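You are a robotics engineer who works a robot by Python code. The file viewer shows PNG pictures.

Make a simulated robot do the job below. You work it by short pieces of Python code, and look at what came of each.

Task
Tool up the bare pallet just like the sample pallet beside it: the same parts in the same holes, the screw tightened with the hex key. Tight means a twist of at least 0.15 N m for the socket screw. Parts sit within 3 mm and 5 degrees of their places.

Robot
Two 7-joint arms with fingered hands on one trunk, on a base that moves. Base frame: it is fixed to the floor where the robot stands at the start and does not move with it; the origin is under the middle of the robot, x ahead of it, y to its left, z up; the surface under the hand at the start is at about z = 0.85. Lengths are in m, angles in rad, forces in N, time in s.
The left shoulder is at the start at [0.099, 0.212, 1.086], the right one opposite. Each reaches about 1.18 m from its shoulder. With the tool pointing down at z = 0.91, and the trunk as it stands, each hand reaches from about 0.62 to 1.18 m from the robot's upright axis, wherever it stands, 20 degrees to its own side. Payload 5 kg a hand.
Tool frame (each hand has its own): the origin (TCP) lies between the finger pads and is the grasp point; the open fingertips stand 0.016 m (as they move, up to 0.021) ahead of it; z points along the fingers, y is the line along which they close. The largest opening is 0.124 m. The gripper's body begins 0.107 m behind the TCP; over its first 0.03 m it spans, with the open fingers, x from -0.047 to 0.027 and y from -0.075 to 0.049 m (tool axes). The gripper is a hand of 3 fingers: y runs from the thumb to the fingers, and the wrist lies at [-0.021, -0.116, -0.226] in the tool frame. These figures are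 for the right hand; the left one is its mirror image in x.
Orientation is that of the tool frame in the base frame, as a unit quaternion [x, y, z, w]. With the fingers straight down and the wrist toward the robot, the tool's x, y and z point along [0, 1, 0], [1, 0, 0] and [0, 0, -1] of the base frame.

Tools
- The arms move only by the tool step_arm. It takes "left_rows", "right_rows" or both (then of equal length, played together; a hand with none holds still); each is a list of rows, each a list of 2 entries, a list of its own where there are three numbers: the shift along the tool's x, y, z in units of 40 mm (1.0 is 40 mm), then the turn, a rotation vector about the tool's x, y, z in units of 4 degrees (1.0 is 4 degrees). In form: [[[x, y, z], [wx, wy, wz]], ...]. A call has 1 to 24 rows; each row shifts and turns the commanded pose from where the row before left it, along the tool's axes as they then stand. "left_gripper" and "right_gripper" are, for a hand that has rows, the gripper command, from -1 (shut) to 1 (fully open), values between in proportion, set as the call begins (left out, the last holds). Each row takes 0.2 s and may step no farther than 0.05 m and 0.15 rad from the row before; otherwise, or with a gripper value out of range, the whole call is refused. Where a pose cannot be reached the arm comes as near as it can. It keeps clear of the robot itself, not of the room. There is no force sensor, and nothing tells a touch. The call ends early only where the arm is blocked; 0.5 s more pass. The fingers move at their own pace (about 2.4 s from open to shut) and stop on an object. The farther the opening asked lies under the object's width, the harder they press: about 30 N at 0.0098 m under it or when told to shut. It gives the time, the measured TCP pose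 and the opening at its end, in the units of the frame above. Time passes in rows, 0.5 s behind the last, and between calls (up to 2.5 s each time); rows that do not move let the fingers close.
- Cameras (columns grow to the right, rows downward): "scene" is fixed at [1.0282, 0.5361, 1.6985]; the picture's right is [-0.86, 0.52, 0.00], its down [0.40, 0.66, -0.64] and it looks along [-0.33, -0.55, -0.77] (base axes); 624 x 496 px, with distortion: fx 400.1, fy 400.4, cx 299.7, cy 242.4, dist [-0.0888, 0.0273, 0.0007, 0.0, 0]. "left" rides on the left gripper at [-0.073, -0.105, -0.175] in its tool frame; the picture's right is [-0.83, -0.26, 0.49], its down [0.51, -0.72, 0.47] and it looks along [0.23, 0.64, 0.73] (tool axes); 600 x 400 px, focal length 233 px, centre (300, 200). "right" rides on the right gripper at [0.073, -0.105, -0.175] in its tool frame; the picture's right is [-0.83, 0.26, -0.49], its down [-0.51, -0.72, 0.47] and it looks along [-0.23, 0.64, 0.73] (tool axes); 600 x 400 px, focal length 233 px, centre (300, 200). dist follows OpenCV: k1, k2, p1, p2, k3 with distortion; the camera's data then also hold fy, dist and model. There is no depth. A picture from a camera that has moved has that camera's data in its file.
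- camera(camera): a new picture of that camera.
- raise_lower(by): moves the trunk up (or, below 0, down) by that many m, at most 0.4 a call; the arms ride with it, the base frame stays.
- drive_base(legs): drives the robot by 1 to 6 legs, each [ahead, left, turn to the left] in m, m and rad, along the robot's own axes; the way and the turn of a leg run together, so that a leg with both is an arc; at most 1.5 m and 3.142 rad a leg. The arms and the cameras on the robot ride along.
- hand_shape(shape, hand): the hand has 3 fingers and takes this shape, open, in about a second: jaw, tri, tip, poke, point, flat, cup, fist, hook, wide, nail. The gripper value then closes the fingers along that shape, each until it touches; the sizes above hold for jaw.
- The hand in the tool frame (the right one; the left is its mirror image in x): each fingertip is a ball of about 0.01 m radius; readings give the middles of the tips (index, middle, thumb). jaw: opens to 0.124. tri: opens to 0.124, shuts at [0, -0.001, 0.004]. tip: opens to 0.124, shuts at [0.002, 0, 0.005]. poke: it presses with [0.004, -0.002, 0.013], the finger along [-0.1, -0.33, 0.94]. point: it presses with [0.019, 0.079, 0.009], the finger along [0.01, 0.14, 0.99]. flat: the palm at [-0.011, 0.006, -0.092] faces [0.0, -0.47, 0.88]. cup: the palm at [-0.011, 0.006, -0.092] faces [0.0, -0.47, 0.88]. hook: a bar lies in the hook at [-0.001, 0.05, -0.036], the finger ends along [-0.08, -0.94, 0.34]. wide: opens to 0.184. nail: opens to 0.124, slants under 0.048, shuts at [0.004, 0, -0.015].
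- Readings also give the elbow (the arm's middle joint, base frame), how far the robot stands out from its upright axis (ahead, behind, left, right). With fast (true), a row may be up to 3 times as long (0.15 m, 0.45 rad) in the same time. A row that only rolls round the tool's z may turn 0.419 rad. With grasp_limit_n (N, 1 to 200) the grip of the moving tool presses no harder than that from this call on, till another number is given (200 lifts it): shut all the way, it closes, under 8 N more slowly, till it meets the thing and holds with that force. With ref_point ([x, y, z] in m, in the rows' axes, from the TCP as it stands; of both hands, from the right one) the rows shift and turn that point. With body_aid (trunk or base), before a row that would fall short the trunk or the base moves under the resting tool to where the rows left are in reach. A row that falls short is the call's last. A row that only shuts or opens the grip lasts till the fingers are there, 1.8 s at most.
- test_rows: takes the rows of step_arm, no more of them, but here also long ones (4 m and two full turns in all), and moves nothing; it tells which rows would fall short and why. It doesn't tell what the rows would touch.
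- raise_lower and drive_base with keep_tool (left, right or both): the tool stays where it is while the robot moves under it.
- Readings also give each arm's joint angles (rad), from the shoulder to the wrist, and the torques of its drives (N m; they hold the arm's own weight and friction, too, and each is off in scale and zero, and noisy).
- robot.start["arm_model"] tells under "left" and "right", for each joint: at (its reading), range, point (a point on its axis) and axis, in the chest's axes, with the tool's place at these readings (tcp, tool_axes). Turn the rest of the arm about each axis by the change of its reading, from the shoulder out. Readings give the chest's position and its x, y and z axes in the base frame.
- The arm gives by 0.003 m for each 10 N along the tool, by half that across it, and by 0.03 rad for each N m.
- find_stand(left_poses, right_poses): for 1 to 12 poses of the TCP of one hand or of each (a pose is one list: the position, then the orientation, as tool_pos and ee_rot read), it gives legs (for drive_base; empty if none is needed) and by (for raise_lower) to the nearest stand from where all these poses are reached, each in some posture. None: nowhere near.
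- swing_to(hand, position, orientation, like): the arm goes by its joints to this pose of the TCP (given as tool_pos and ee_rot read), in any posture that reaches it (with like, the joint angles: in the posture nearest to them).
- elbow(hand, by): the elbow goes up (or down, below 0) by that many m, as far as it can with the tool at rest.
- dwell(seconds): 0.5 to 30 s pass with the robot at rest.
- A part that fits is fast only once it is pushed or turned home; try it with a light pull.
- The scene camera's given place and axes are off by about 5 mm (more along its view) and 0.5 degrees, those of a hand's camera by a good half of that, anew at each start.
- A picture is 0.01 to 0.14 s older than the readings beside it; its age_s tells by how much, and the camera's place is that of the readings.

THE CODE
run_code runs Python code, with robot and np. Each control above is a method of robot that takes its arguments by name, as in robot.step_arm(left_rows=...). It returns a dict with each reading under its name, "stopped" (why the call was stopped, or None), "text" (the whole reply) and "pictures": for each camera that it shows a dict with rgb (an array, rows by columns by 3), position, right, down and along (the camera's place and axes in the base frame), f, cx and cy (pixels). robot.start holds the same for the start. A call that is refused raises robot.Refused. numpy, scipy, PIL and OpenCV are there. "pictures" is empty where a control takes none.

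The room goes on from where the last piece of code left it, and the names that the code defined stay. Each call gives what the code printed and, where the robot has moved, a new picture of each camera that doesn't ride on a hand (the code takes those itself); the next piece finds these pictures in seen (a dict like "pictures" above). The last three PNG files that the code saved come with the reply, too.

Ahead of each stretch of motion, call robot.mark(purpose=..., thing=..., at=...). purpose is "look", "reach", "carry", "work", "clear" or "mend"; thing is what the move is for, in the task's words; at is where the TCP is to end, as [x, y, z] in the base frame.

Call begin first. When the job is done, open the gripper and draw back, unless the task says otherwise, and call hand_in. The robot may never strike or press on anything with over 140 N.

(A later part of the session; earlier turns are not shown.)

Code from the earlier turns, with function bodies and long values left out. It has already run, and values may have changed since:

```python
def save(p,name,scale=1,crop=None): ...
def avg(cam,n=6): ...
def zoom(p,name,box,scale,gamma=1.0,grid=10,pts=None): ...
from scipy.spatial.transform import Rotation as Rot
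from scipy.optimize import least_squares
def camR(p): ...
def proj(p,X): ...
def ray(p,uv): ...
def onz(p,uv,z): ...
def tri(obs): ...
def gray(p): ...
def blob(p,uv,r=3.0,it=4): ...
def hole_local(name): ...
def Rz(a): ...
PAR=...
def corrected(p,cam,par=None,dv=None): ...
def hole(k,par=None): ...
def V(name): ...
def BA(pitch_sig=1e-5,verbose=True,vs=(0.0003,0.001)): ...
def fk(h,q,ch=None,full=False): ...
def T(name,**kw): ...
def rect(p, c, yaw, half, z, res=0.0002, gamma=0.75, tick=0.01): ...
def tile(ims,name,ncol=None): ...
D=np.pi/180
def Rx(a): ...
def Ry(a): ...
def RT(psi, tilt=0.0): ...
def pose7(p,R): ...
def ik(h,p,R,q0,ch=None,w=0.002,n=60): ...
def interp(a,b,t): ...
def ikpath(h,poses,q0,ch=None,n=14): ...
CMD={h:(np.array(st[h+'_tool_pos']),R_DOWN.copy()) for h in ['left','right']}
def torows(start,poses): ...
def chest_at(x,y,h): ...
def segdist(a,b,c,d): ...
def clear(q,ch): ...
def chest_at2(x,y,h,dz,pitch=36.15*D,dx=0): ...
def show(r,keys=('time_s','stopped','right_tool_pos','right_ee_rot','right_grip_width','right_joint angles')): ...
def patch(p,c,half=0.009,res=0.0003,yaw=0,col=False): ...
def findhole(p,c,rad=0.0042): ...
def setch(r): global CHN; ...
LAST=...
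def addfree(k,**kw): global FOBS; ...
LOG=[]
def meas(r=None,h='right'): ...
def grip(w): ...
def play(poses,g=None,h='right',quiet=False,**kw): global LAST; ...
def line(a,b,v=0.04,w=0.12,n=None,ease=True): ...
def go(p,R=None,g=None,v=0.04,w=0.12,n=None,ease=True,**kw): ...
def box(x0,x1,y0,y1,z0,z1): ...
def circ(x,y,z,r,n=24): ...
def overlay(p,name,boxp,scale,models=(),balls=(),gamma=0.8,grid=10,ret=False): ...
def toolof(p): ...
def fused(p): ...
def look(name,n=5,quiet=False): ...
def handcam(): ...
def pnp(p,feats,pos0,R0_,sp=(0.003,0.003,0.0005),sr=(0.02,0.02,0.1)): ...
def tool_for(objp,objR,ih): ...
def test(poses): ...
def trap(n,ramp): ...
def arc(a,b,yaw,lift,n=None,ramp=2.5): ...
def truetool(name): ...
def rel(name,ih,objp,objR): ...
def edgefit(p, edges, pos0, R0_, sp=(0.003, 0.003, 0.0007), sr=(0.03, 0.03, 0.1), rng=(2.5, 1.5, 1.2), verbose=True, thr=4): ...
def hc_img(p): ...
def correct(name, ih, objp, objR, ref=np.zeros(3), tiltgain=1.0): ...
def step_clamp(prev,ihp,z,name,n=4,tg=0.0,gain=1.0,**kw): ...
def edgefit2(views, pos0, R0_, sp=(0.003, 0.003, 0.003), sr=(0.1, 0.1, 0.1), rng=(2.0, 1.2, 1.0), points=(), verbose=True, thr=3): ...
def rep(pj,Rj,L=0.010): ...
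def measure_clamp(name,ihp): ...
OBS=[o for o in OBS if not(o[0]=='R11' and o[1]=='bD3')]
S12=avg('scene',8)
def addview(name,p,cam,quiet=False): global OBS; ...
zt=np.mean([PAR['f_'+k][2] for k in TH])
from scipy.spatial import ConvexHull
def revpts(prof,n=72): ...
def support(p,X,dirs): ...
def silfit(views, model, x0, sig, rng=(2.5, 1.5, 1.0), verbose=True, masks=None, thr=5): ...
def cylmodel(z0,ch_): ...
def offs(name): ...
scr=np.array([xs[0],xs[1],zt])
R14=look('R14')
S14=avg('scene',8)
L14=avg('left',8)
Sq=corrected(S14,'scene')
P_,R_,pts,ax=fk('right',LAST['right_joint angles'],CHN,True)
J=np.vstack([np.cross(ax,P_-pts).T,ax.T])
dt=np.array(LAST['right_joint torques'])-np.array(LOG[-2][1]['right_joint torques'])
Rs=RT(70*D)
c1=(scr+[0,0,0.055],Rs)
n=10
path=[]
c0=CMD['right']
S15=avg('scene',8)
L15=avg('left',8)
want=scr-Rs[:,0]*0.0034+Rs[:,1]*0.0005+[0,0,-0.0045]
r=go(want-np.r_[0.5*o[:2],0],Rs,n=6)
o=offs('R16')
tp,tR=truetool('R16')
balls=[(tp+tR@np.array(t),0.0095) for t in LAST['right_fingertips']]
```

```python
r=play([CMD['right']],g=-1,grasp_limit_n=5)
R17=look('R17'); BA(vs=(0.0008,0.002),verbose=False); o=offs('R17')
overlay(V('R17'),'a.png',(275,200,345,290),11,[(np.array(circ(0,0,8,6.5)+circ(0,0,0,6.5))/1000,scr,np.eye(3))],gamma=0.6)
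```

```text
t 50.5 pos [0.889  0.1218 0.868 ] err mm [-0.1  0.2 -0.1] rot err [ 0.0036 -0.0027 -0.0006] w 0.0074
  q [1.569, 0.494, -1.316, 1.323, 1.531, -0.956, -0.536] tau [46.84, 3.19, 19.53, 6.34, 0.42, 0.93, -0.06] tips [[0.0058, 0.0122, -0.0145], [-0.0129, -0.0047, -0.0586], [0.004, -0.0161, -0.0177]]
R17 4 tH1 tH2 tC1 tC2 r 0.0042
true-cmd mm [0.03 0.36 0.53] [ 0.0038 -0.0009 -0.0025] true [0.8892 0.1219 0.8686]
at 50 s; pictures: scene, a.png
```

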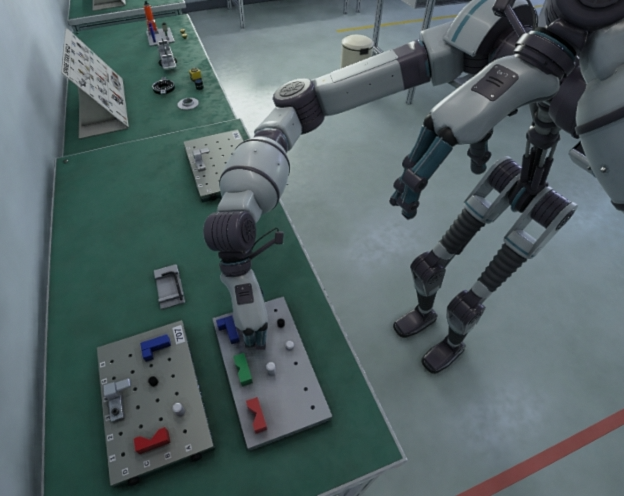

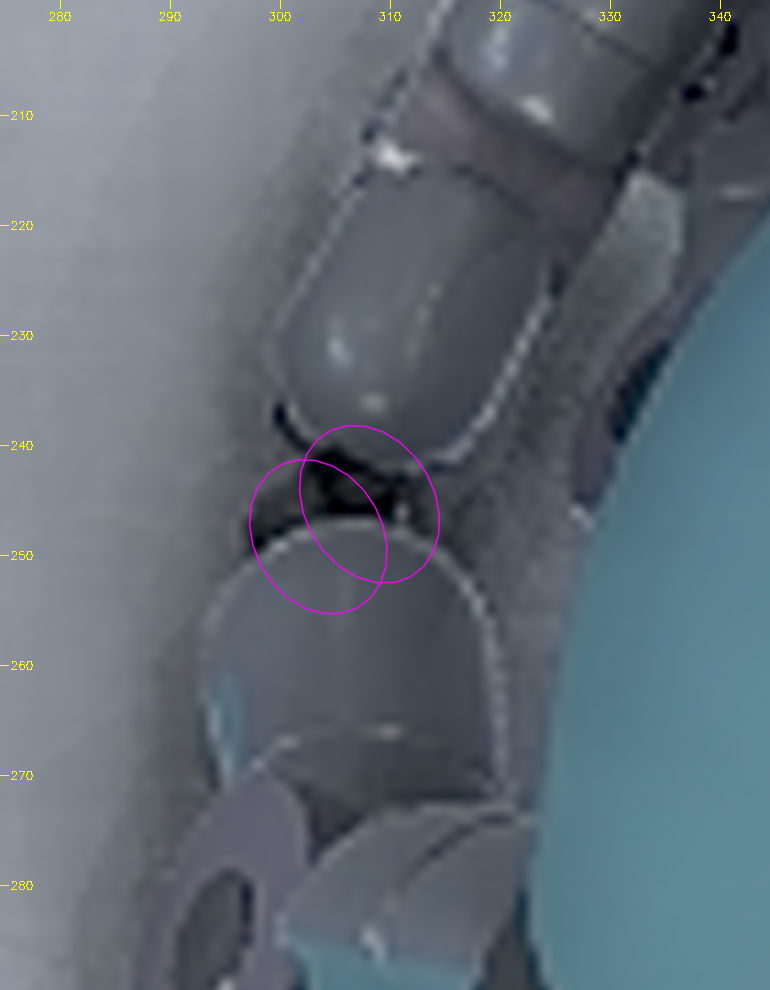

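```python
robot.mark(purpose='carry',thing='socket screw',at=[float(x) for x in hole('bD3')+[0,0,0.016]])
c0=CMD['right']
r=play([(c0[0]+[0,0,z],c0[1]) for z in [0.002,0.006,0.012,0.019,0.026,0.033,0.040,0.045]])
R18=look('R18'); BA(vs=(0.0008,0.002),verbose=False); o=offs('R18')
overlay(V('R18'),'a.png',(255,205,345,305),10,[(np.array(circ(0,0,8,6.5)+circ(0,0,0,6.5)+circ(0,0,-20,4))/1000,scr+[0,0,0.045],np.eye(3))],gamma=0.6)
S18=avg('scene',8);L18=avg('left',8)
tile([overlay(corrected(S18,'scene'),'',(235,300,285,350),14,gamma=0.6,ret=True),overlay(corrected(L18,'left',PAR,PAR['v_L5']),'',(380,170,425,215),15,gamma=0.6,ret=True)],'b.png')
```

```text
t 52.5 pos [0.8892 0.1208 0.9115] err mm [ 0.1 -0.8 -1.6] rot err [ 0.0036 -0.0027 -0.0006] w 0.004
  q [1.616, 0.508, -1.312, 1.36, 1.545, -0.995, -0.497] tau [47.73, 2.34, 20.87, 6.35, 0.72, 0.96, -0.01] tips [[0.0063, 0.0108, -0.0142], [-0.0132, -0.0041, -0.0647], [0.0023, -0.0143, -0.0161]]
R18 5 sA5 tH1 tH2 tC1 tC2 r 0.0041
true-cmd mm [ 0.14  0.01 -1.08] [ 0.003 -0.001 -0.002] true [0.8893 0.1216 0.912 ]
at 53 s; pictures: scene, a.png, b.png
```

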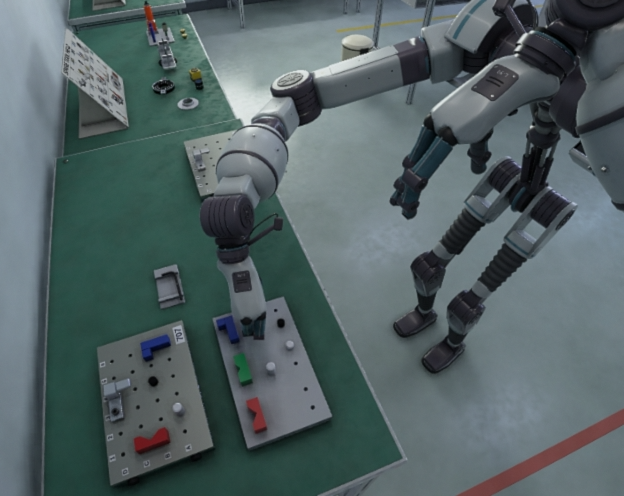

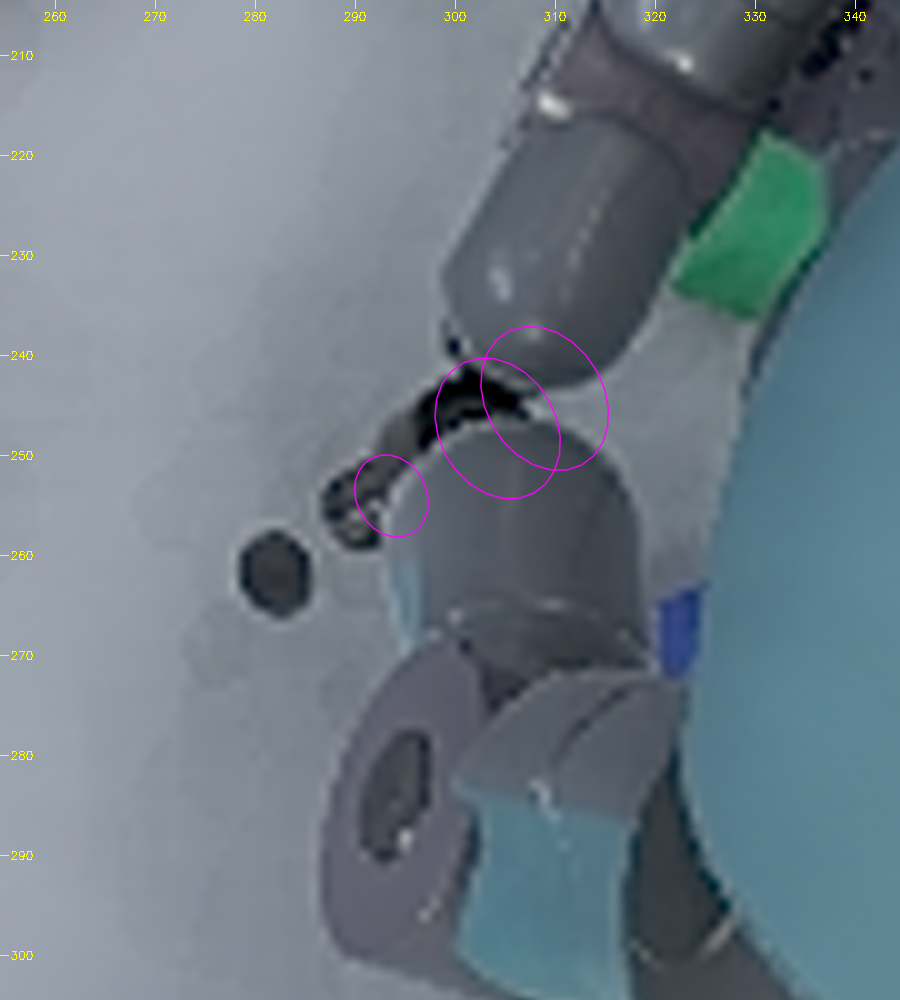

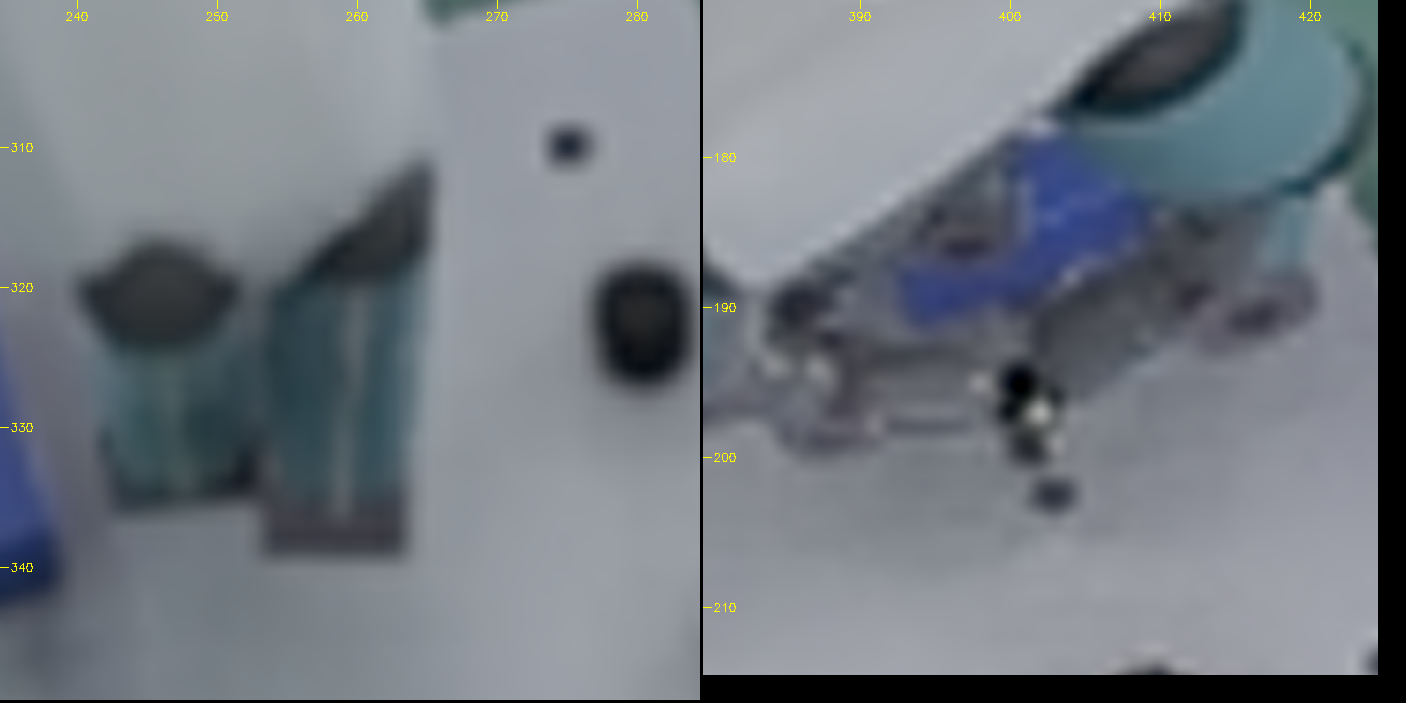

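```python
addview('L18',L18,'left'); BA(vs=(0.0008,0.002),verbose=False)
tp,tR=truetool('R18')
zoom(R18,'a.png',(280,228,322,268),24,0.5,5)
X,e=tri([(V('R18'),np.array([302.5,245.0])),(V('L18'),np.array([400.6,195.0]))]); print('socket',tR.T@(X-tp),e)
X,e=tri([(V('R18'),np.array([290.3,255.5])),(V('L18'),np.array([402.2,199.3]))]); print('tip',tR.T@(X-tp),e)
hc=handcam()
for z in [-0.008,-0.006,-0.004,-0.002,0]: print(z,onz(hc,(302.5,245),z)[0])
for z in [0.016,0.02,0.024,0.028]: print(z,onz(hc,(290.3,255.3),z)[0])
zoom(L18,'b.png',(388,185,414,208),36,0.6,5)
```

```text
L18 11 sA1 sA3 sA4 sA5 sB3 sC2 sC5 tH1 tH2 tC1 tC2 r 0.0041
socket [ 0.0075 -0.0025 -0.0108] [array([0.6, 0. ]), array([0.1 , 0.17])]
tip [ 0.0054 -0.0025  0.0167] [array([ 0.03, -0.  ]), array([0.01, 0.01])]
-0.008 [ 0.0069 -0.0011 -0.008 ]
-0.006 [ 0.006   0.0002 -0.006 ]
-0.004 [ 0.0052  0.0014 -0.004 ]
-0.002 [ 0.0043  0.0026 -0.002 ]
0 [0.0035 0.0039 0.    ]
0.016 [ 0.0058 -0.0027  0.016 ]
0.02 [ 0.0043 -0.0006  0.02  ]
0.024 [0.0028 0.0016 0.024 ]
0.028 [0.0013 0.0037 0.028 ]
at 53 s; pictures: a.png, b.png
```

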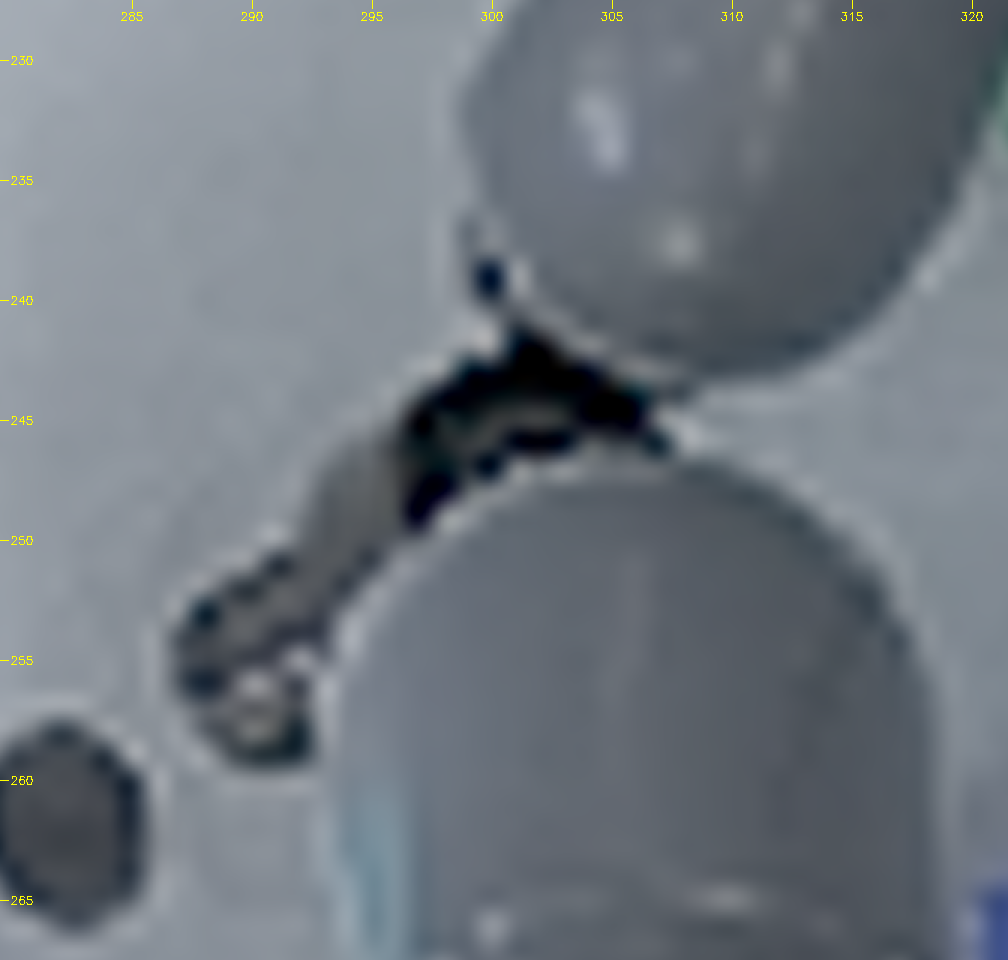

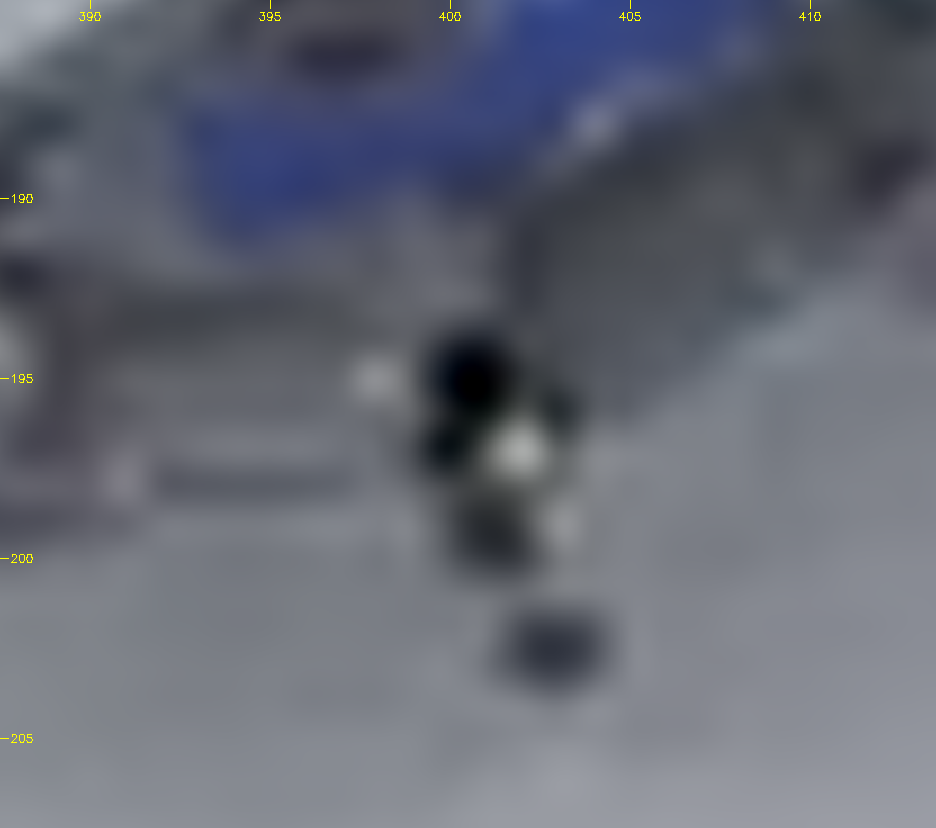

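```python
def hulld(p,X,uv):
    u=proj(p,X); hq=ConvexHull(u).equations; return (np.atleast_2d(uv)@hq[:,:2].T+hq[:,2]).max(1)
def screwpts(x,L,rs=0.0038):
    # x: head top middle (3), tilt of the axis (2); axis points from head to tip
    R=Rot.from_rotvec([x[3],x[4],0]).as_matrix()
    f=lambda prof:revpts(prof,48)@R.T+x[:3]
    return f([(0.0058,0),(0.0064,0.0006)]),f([(0.0058,0),(0.0064,0.0006),(0.0064,0.008)]),f([(rs,0.008),(rs,0.008+L-0.001),(rs-0.001,0.008+L)]),x[:3]+R[:,2]*(0.008+L)
def incam(name,tool):
    q=V(name); tp,tR=tool; q=dict(q); q['position']=tR.T@(q['position']-tp); q['right'],q['down'],q['along']=(tR.T@camR(q)).T; return q
hcR=hc_img(R18); hcL=incam('L18',(tp,tR))
top=[(296.2,246),(296.4,249),(297.5,243.8),(299.5,242.3)]; head=[(294,246.6),(292.6,248.7),(292.3,250.5)]; shank=[(290.5,250.7),(288,252.2),(286.7,254.5),(287.3,257),(289.3,259.2),(291.5,259.5)]
def res(v):
    x=v[:5]; a,b_,c,tip=screwpts(x,v[5])
    return np.r_[hulld(hcR,a,top)/0.3,hulld(hcR,b_,head)/0.3,hulld(hcR,c,shank)/0.3,(proj(hcL,x[:3])[0]-[400.6,195.0])/0.3,hulld(hcL,c,[(401.5,201),(400,199.5),(403,200.8)])/0.5,x[3:5]/0.15,(v[5]-0.02)/0.004]
s_=least_squares(res,[0.004,-0.002,-0.004,0,0,0.02],x_scale=0.001); print(s_.x,np.sqrt(np.diag(np.linalg.inv(s_.jac.T@s_.jac))),s_.fun.round(1),screwpts(s_.x[:5],s_.x[5])[3])
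sx=s_.x
def screwmodel(x,L):
    R=Rot.from_rotvec([x[3],x[4],0]).as_matrix()
    return (np.array(circ(0,0,0,6.4)+circ(0,0,0,3.2,6)+circ(0,0,8,6.4)+circ(0,0,8+L*1000,3.8))/1000,x[:3],R)
tile([overlay(hcR,'',(280,228,322,268),18,[screwmodel(sx,sx[5])],gamma=0.5,ret=True),overlay(hcL,'',(388,185,414,208),30,[screwmodel(sx,sx[5])],gamma=0.6,ret=True)],'a.png')
```

```text
[ 0.0042 -0.0023 -0.005  -0.0753 -0.01    0.0189] [0.0005 0.0007 0.0013 0.0283 0.0223 0.0015] [ 0.9 -0.4  0.2  0.  -1.6  0.1  0.6  0.4  0.3  0.3 -0.6 -0.   0.5  0.5  0.6  0.2  0.   1.  -0.5 -0.1 -0.3] [ 0.0039 -0.0003  0.0219]
at 53 s; pictures: a.png
```

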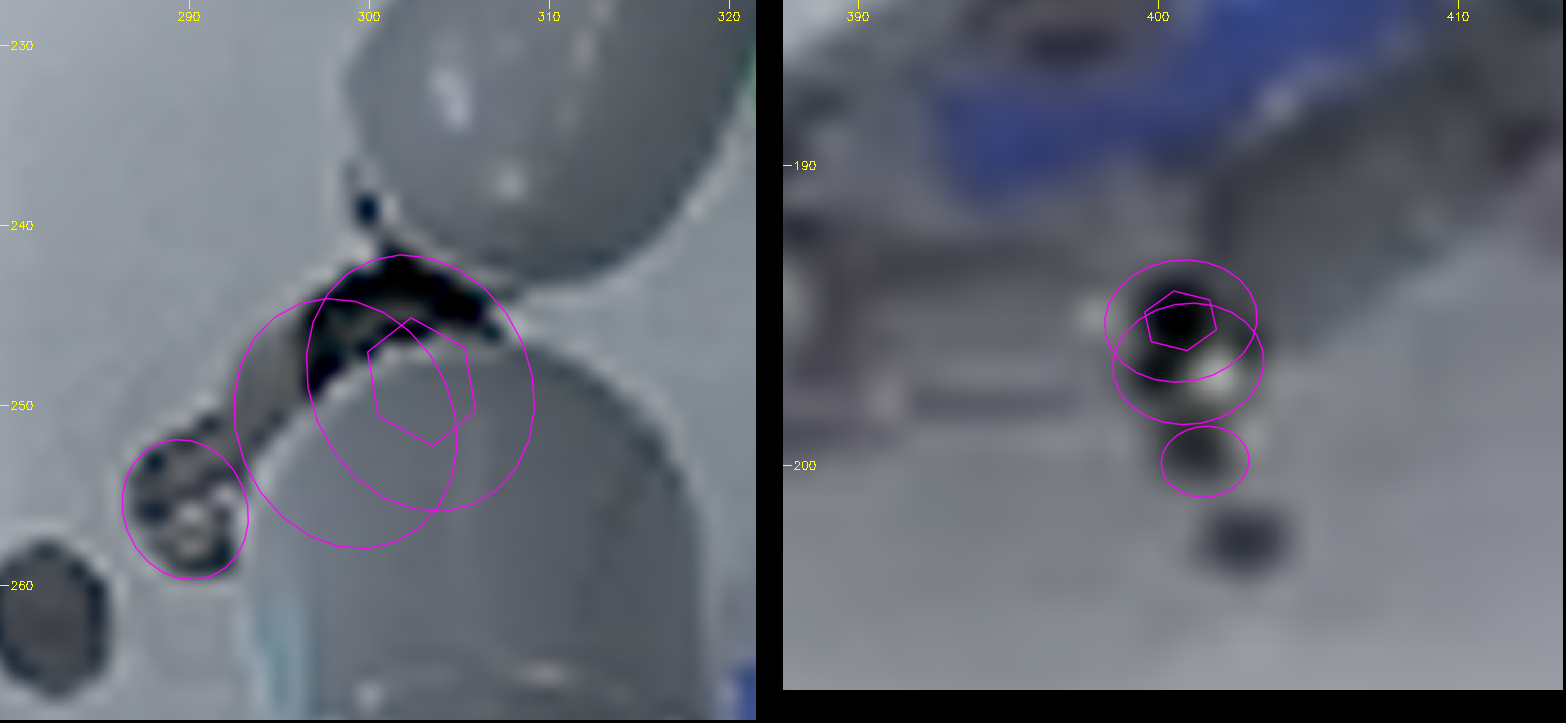

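```python
r=robot.dwell(seconds=2); print(r['right_grip_width'],r['right_fingertips'])
R18b=avg('right',6)
tile([overlay(hc_img(p_),'',(280,228,322,268),18,[screwmodel(sx,sx[5])],gamma=0.5,ret=True) for p_ in [R18,R18b]],'a.png')
```

```text
0.004 [[0.0063, 0.0108, -0.0142], [-0.0132, -0.0041, -0.0647], [0.0023, -0.0143, -0.0161]]
at 55 s; pictures: scene, a.png
```

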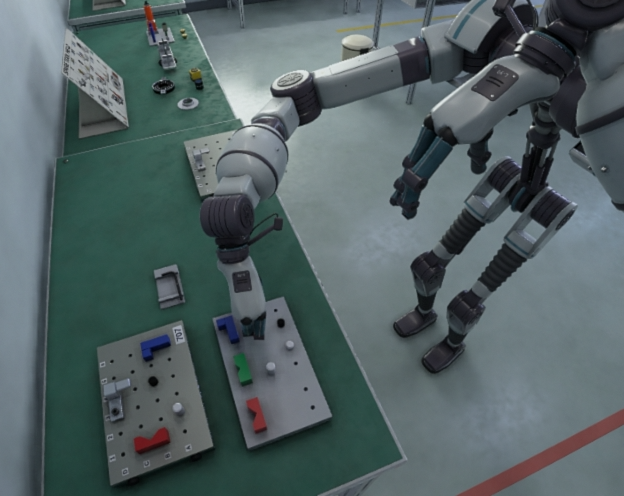

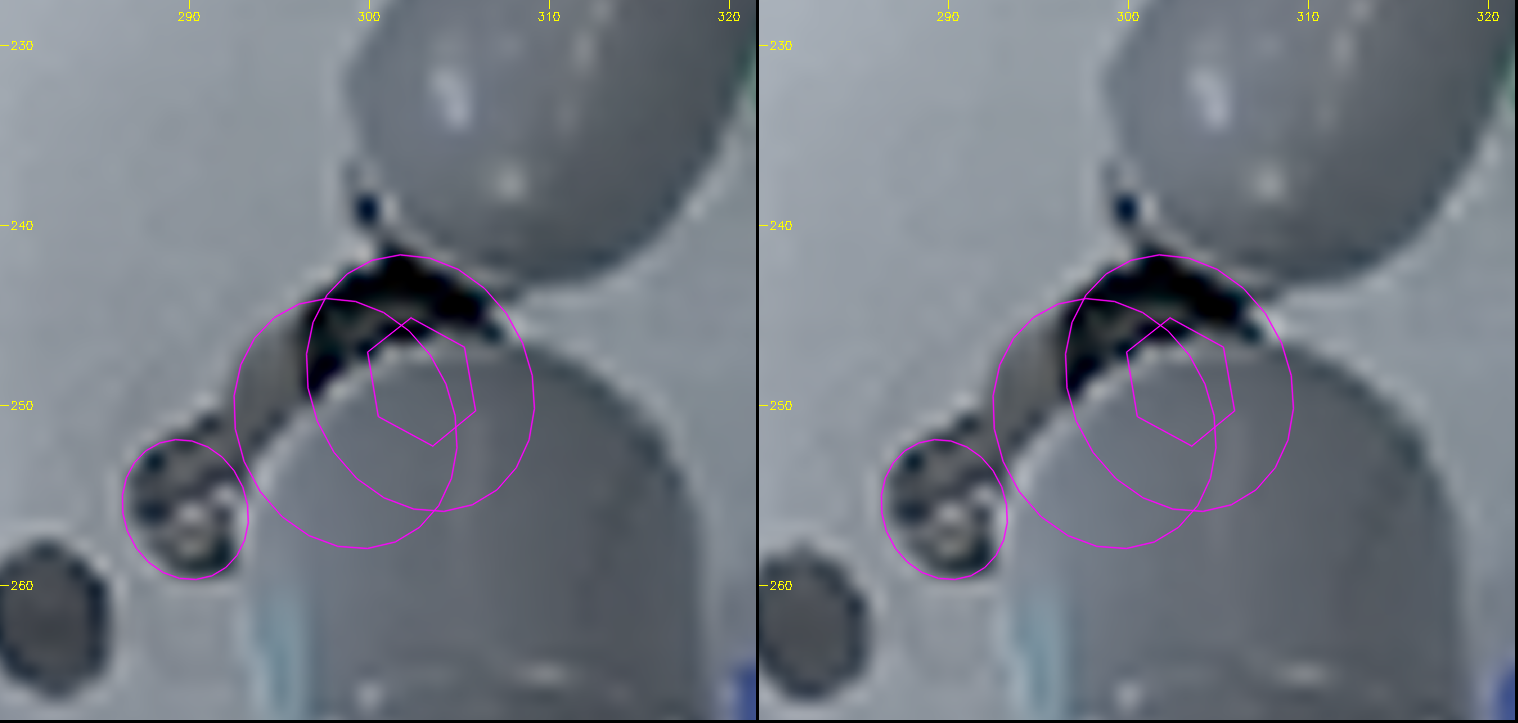

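```python
tipT=screwpts(sx[:5],sx[5])[3]; axT=Rot.from_rotvec([sx[3],sx[4],0]).as_matrix()[:,2]
def align(R,axT,gain=1.0):
    a_=R@axT; w=np.cross(a_,[0,0,-1.]); return Rot.from_rotvec(w*gain).as_matrix()@R
Rp=align(RT(10*D),axT,0.8); H=hole('bD3')+[0,0,0.012]
pre=(H+[0,0,0.012]-Rp@tipT,Rp); print(pre)
c0=CMD['right']; n=22; t=np.arange(1,n+1)/n; s_=t-np.sin(2*np.pi*t)/(2*np.pi)*0.75
s_=3*t*t-2*t**3
path=[]
for u,v in zip(t,s_):
    p_,R_=interp(c0,pre,v); path.append((p_+[0,0,0.025*np.sin(np.pi*u)],R_))
print(np.linalg.norm(np.array(torows(c0,path)),axis=2).max(0))
r=play(path)
R19=look('R19'); BA(vs=(0.0008,0.002),verbose=False); o=offs('R19')
S19=avg('scene',16); tp,tR=truetool('R19')
m=screwmodel(sx,sx[5]); mw=(m[0],tp+tR@m[1],tR@m[2]); hm=(np.array(circ(0,0,0,4.2))/1000,H,np.eye(3))
tile([overlay(V('R19'),'',(265,228,322,278),15,[mw,hm],gamma=0.6,ret=True),overlay(corrected(S19,'scene'),'',(186,142,214,174),24,[mw,hm],gamma=0.7,ret=True)],'a.png')
save(R19,'r.png',2)
```

```text
(array([ 0.7843, -0.4827,  0.9226]), array([[-0.1734,  0.983 , -0.0606],
       [ 0.9848,  0.1736, -0.0026],
       [ 0.008 , -0.0601, -0.9982]]))
[1.0428 1.0215]
t 59.4 pos [ 0.7854 -0.4831  0.9218] err mm [ 1.1 -0.4 -0.8] rot err [0.0045 0.0006 0.0038] w 0.0038
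  q [1.457, 1.356, -1.222, 1.508, 1.513, -0.824, -0.052] tau [27.62, 18.85, 21.88, 2.2, 0.19, 1.06, -0.01] tips [[0.0063, 0.0108, -0.0142], [-0.0132, -0.0041, -0.0647], [0.0023, -0.0143, -0.0161]]
R19 12 bB1 bB3 bB4 bC1 bC2 bC3 bC4 bC5 bC6 bD1 bD2 bD6 r 0.004
true-cmd mm [ 1.01  0.41 -0.01] [ 0.0027 -0.001   0.0023] true [ 0.7853 -0.4823  0.9225]
at 59 s; pictures: scene, a.png, r.png
```

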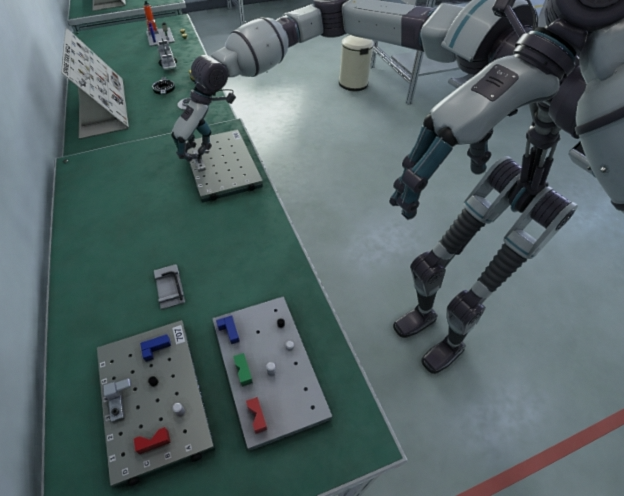

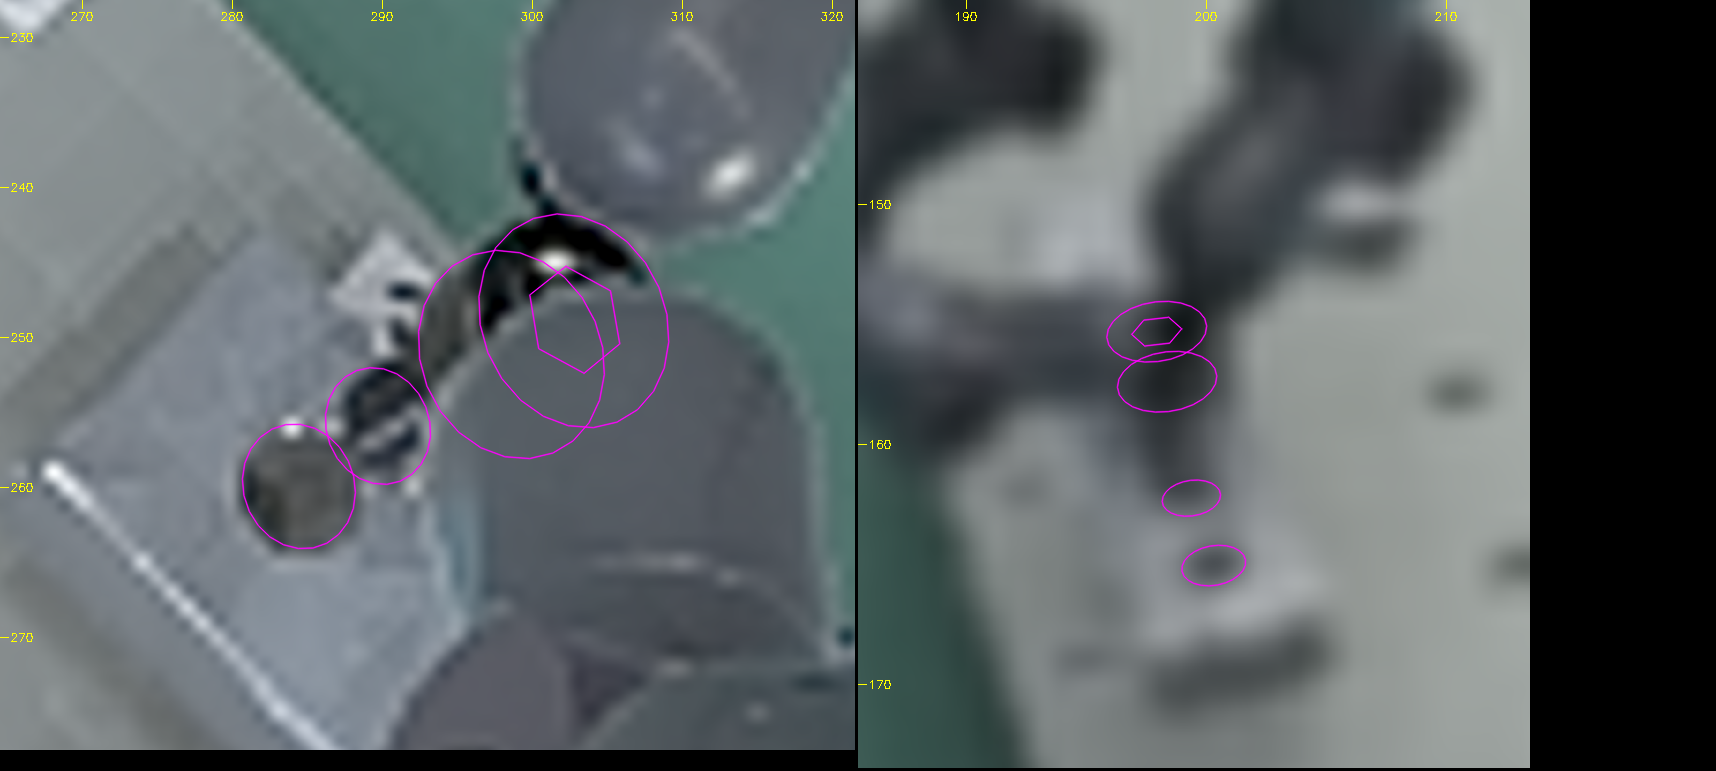

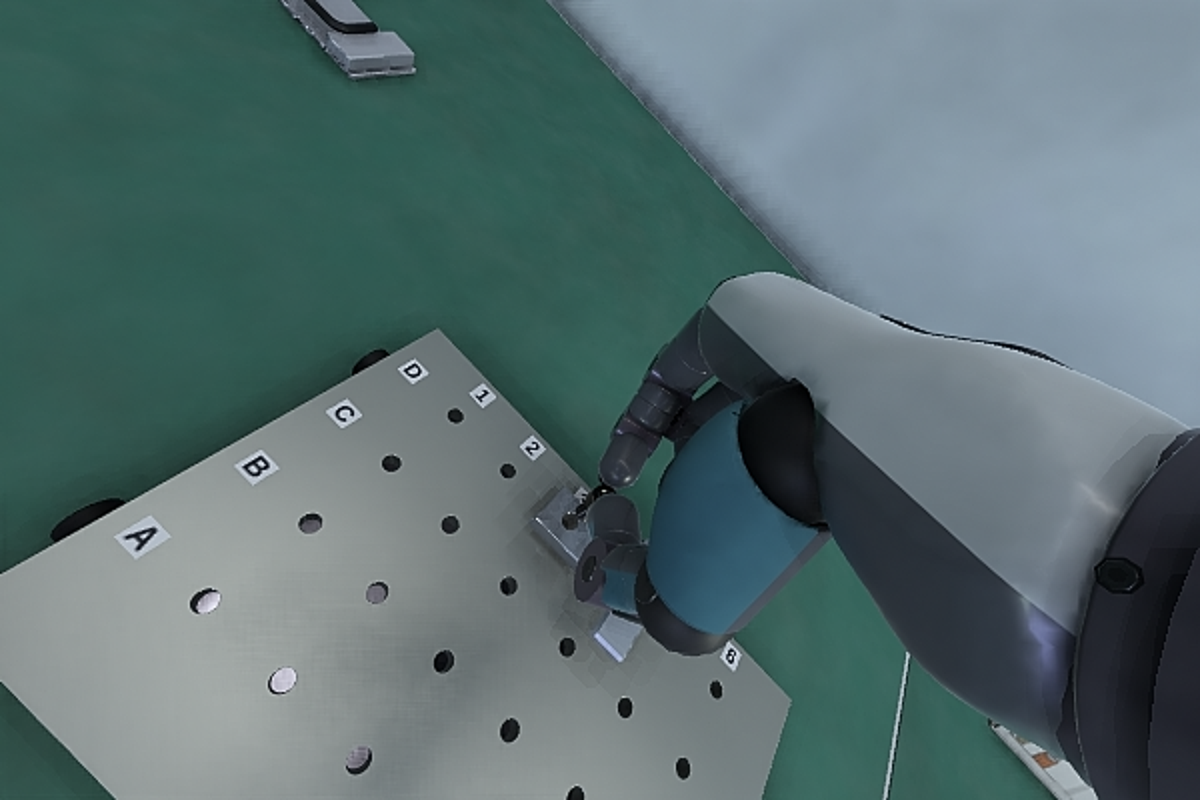

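```python
d=BA(vs=(0.0008,0.002),verbose=False); print([(o_[1],e.round(2).tolist()) for o_,e in zip([o_ for o_ in OBS if o_[0]=='R19'],d['R19'])])
g1,g0=gray(S19),gray(S14)
ratio=g1/g0; ratio/=np.median(ratio[150:180,215:240])
np.set_printoptions(precision=2); print(np.arange(193,205)); 
for y in range(156,167): print(y,ratio[y,193:205])
np.set_printoptions(precision=4)
Sq=corrected(S19,'scene'); tp,tR=truetool('R19')
for f_ in [0.008,0.014,0.02,0.027]: print(f_,proj(Sq,tp+tR@(sx[:3]+axT*f_)))
print('hole',proj(Sq,H),blob(S14,(200.3,165),1.6))
hq=findhole(V('R19'),H); print(hq,proj(V('R19'),H)); zoom(R19,'a.png',(276,238,312,270),26,0.6,5)
```

```text
[('bB1', [0.01, 0.49]), ('bB3', [-0.07, -0.02]), ('bB4', [-0.08, -0.01]), ('bC1', [0.02, -0.18]), ('bC2', [-0.02, -0.08]), ('bC3', [0.08, -0.1]), ('bC4', [-0.06, -0.02]), ('bC5', [0.03, -0.0]), ('bC6', [-0.03, -0.02]), ('bD1', [0.04, -0.02]), ('bD2', [0.07, 0.04]), ('bD6', [0.03, 0.03])]
[193 194 195 196 197 198 199 200 201 202 203 204]
156 [0.38 0.47 0.42 0.51 0.48 0.25 0.13 0.36 0.74 1.02 1.03 1.03]
157 [0.33 0.42 0.36 0.42 0.37 0.2  0.21 0.39 0.76 1.01 1.02 1.03]
158 [0.41 0.51 0.5  0.52 0.37 0.22 0.27 0.48 0.81 1.   1.02 1.01]
159 [0.79 0.77 0.78 0.77 0.58 0.37 0.44 0.73 0.98 1.03 1.01 1.01]
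160 [0.93 0.94 0.93 0.87 0.71 0.43 0.51 0.72 0.96 1.01 1.   1.01]
161 [0.86 0.92 1.02 0.95 0.8  0.47 0.49 0.66 0.93 0.97 0.98 1.  ]
162 [0.81 0.86 0.98 0.95 0.87 0.58 0.47 0.61 0.88 0.94 0.96 0.99]
163 [0.87 0.92 0.95 0.96 0.91 0.85 0.82 0.87 0.92 0.95 0.96 0.98]
164 [0.91 0.98 0.97 0.95 0.93 0.97 0.99 0.95 0.96 0.95 0.94 0.95]
165 [0.9  0.93 0.95 0.95 0.91 0.94 0.95 0.93 0.95 0.94 0.94 0.95]
166 [0.91 0.91 0.9  0.92 0.92 0.91 0.9  0.92 0.97 0.96 0.95 0.96]
0.008 [[198.3826 157.4016]]
0.014 [[198.705  158.9516]]
0.02 [[199.0255 160.491 ]]
0.027 [[199.3968 162.2736]]
hole [[200.3251 165.0637]] [200.282  164.7595]
None [[284.4573 259.8966]]
at 59 s; pictures: a.png
```

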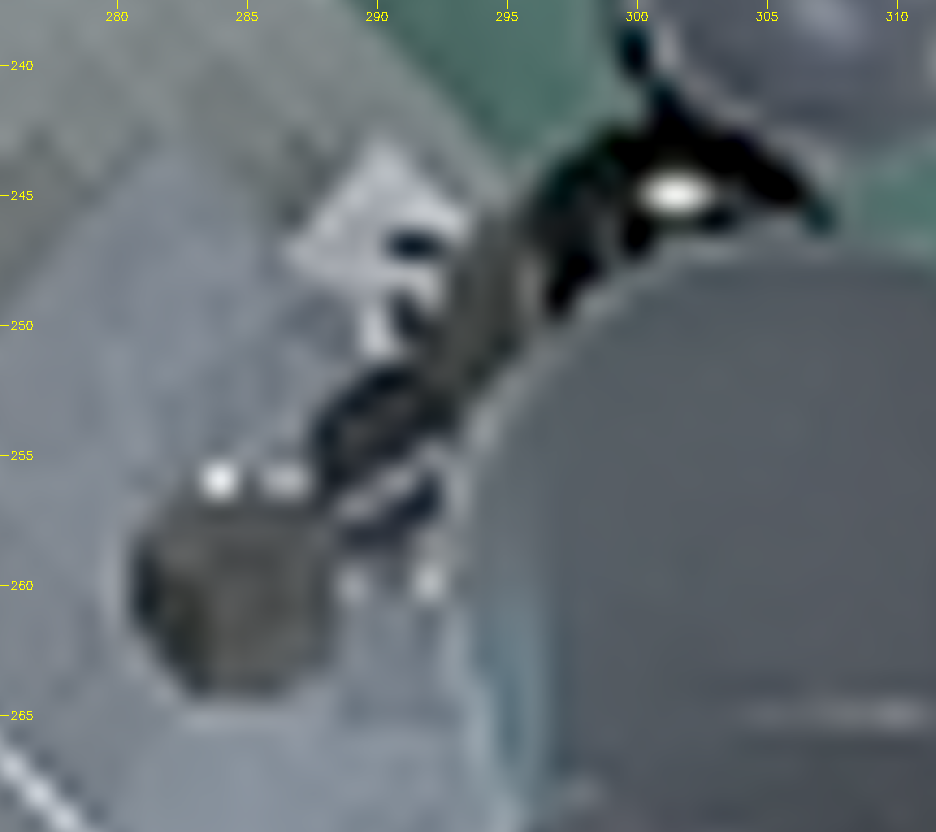

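```python
OBS=[o_ for o_ in OBS if not(o_[0]=='R19' and o_[1]=='bB1')]; BA(vs=(0.0008,0.002),verbose=False)
H=hole('bD3')+[0,0,0.012]; tipT=np.array([0.0035,0.0002,0.0227])
def screwstep(prev,name,z,n=4,dxy=(0,0),gain=1.0):
    tp,tR=truetool(prev); e=H+[dxy[0],dxy[1],z]-(tp+tR@tipT); e[:2]*=gain
    r=go(CMD['right'][0]+e,n=n); p=look(name); BA(vs=(0.0008,0.002),verbose=False); offs(name)
    tp,tR=truetool(name); print('tip-hole mm',((tp+tR@tipT-H)*1000).round(2))
    Sx=avg('scene',12); mw=(m[0],tp+tR@m[1],tR@m[2]); hm=(np.array(circ(0,0,0,4.2))/1000,H,np.eye(3))
    tile([overlay(V(name),'',(276,236,314,270),22,[hm],gamma=0.6,grid=5,ret=True),overlay(corrected(Sx,'scene'),'',(188,148,212,174),26,[mw,hm],gamma=0.7,ret=True)],'a.png')
    return Sx
S20=screwstep('R19','R20',0.002)
```

```text
t 60.6 pos [ 0.7826 -0.4831  0.9133] err mm [-0.1 -0.2 -0.2] rot err [0.0016 0.0003 0.0039] w 0.0038
  q [1.443, 1.356, -1.225, 1.506, 1.513, -0.806, -0.056] tau [27.26, 19.61, 21.83, 1.87, 0.26, 1.15, -0.03] tips [[0.0063, 0.0108, -0.0142], [-0.0132, -0.0041, -0.0647], [0.0023, -0.0143, -0.0161]]
R20 13 bB1 bB2 bB3 bB4 bC1 bC2 bC3 bC4 bC5 bC6 bD1 bD2 bD6 r 0.004
true-cmd mm [ 0.33 -0.25  0.14] [ 0.0016 -0.0016  0.0028] true [ 0.783  -0.4832  0.9137]
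tip-hole mm [-0.65 -0.7   2.12]
at 61 s; pictures: scene, a.png
```

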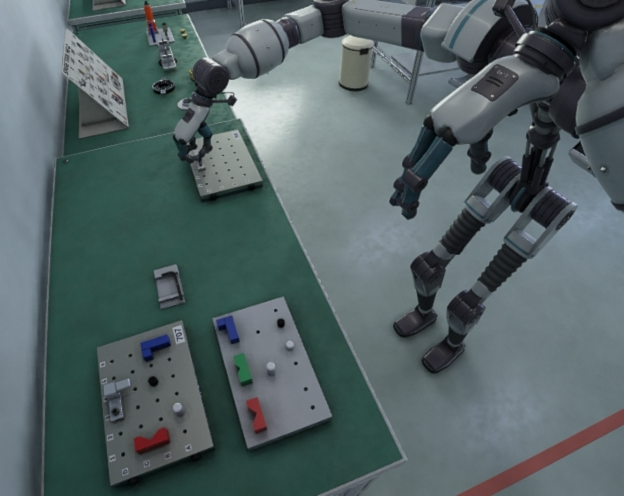

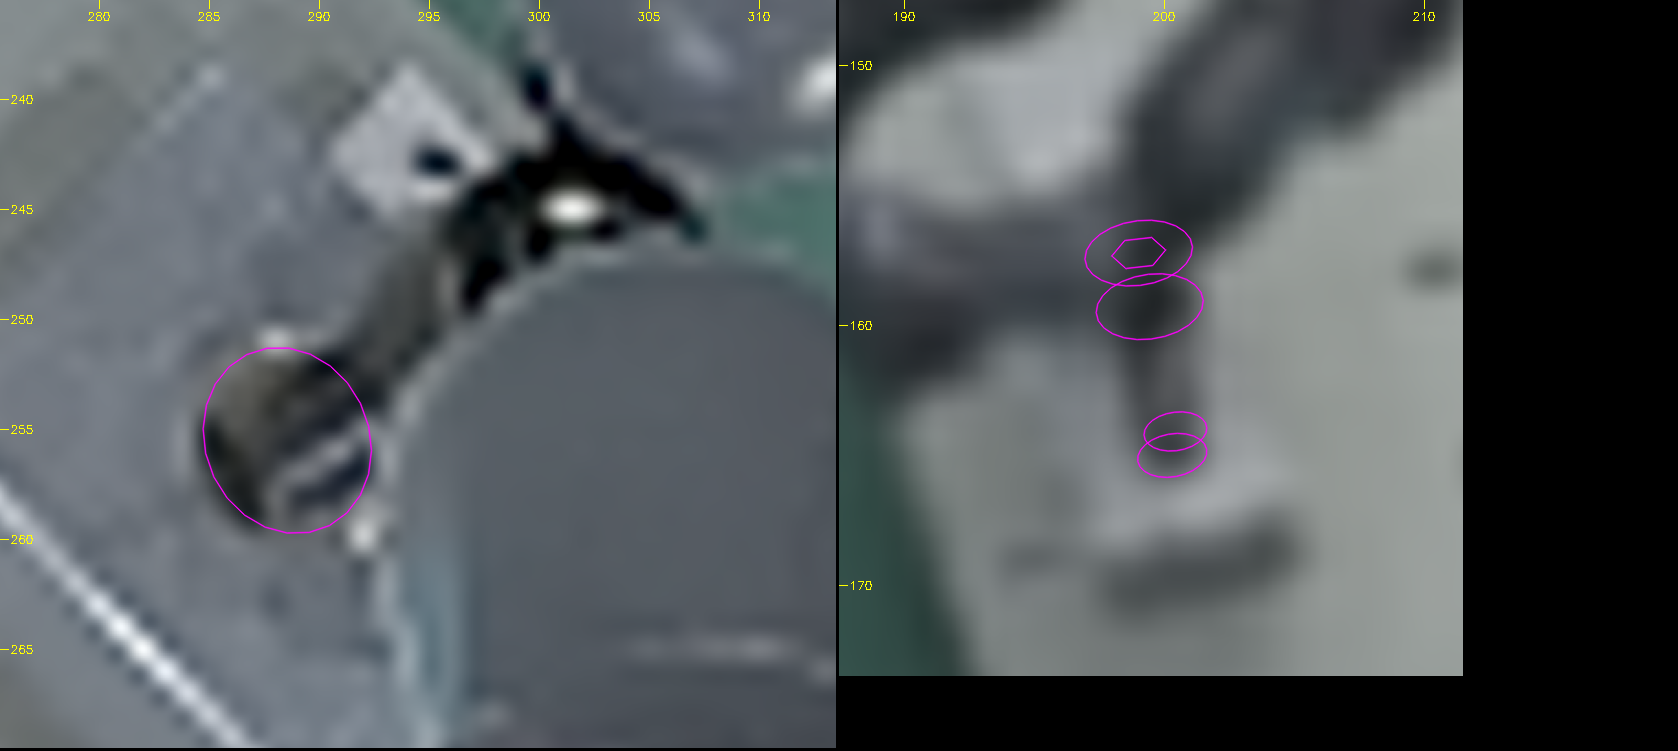

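```python
S21=screwstep('R20','R21',-0.005,n=5,dxy=(-0.0002,0.0001),gain=0.9)
```

```text
t 61.9 pos [ 0.7816 -0.4833  0.9056] err mm [-1.5 -1.1 -0.8] rot err [0.0016 0.0003 0.0039] w 0.0038
  q [1.435, 1.351, -1.227, 1.501, 1.51, -0.796, -0.054] tau [26.73, 18.88, 21.81, 1.75, 0.29, 1.19, -0.08] tips [[0.0063, 0.0108, -0.0142], [-0.0132, -0.0041, -0.0647], [0.0023, -0.0143, -0.0161]]
R21 13 bB1 bB2 bB3 bB4 bC1 bC2 bC3 bC4 bC5 bC6 bD1 bD2 bD6 r 0.004
true-cmd mm [-0.11  0.09 -0.22] [ 0.0021 -0.0014  0.0028] true [ 0.783  -0.4821  0.9062]
tip-hole mm [-0.69  0.36 -5.35]
at 62 s; pictures: scene, a.png
```

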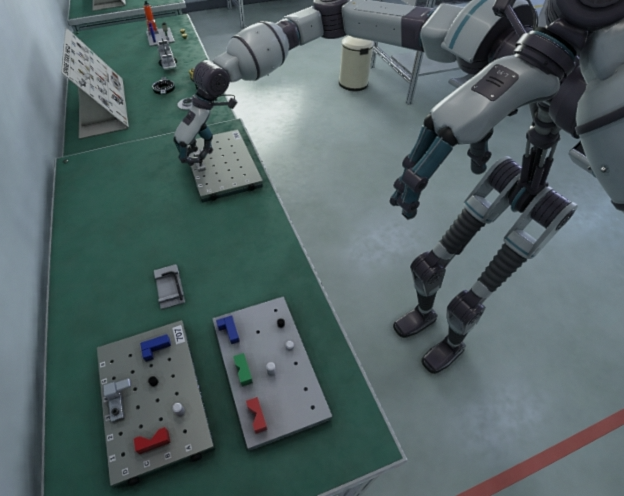

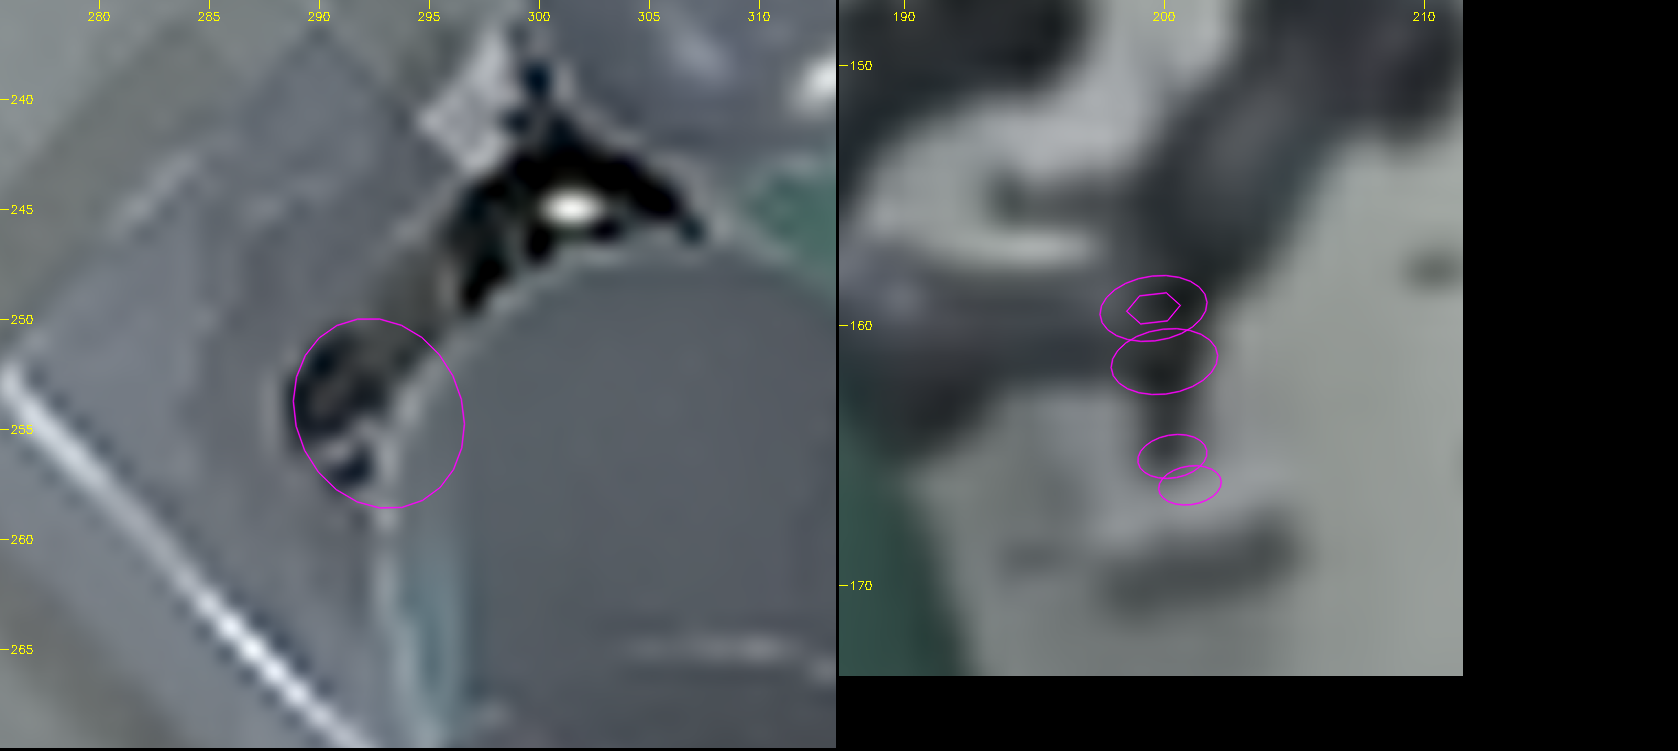

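```python
S22=screwstep('R21','R22',-0.0145,n=5,dxy=(-0.0001,0.0),gain=0.8)
```

```text
t 63.2 pos [ 0.7832 -0.4834  0.897 ] err mm [-0.4 -0.9 -0.3] rot err [0.0016 0.0003 0.0039] w 0.0038
  q [1.424, 1.344, -1.229, 1.492, 1.51, -0.784, -0.058] tau [27.03, 19.99, 21.46, 2.36, 0.17, 1.12, -0.02] tips [[0.0063, 0.0108, -0.0142], [-0.0132, -0.0041, -0.0647], [0.0023, -0.0143, -0.0161]]
R22 14 bA1 bB1 bB2 bB3 bB4 bC1 bC2 bC3 bC4 bC5 bC6 bD1 bD2 bD6 r 0.004
true-cmd mm [0.89 0.17 0.52] [ 0.0012 -0.0035  0.0032] true [ 0.7845 -0.4823  0.8978]
tip-hole mm [  0.82   0.14 -13.76]
at 63 s; pictures: scene, a.png
```

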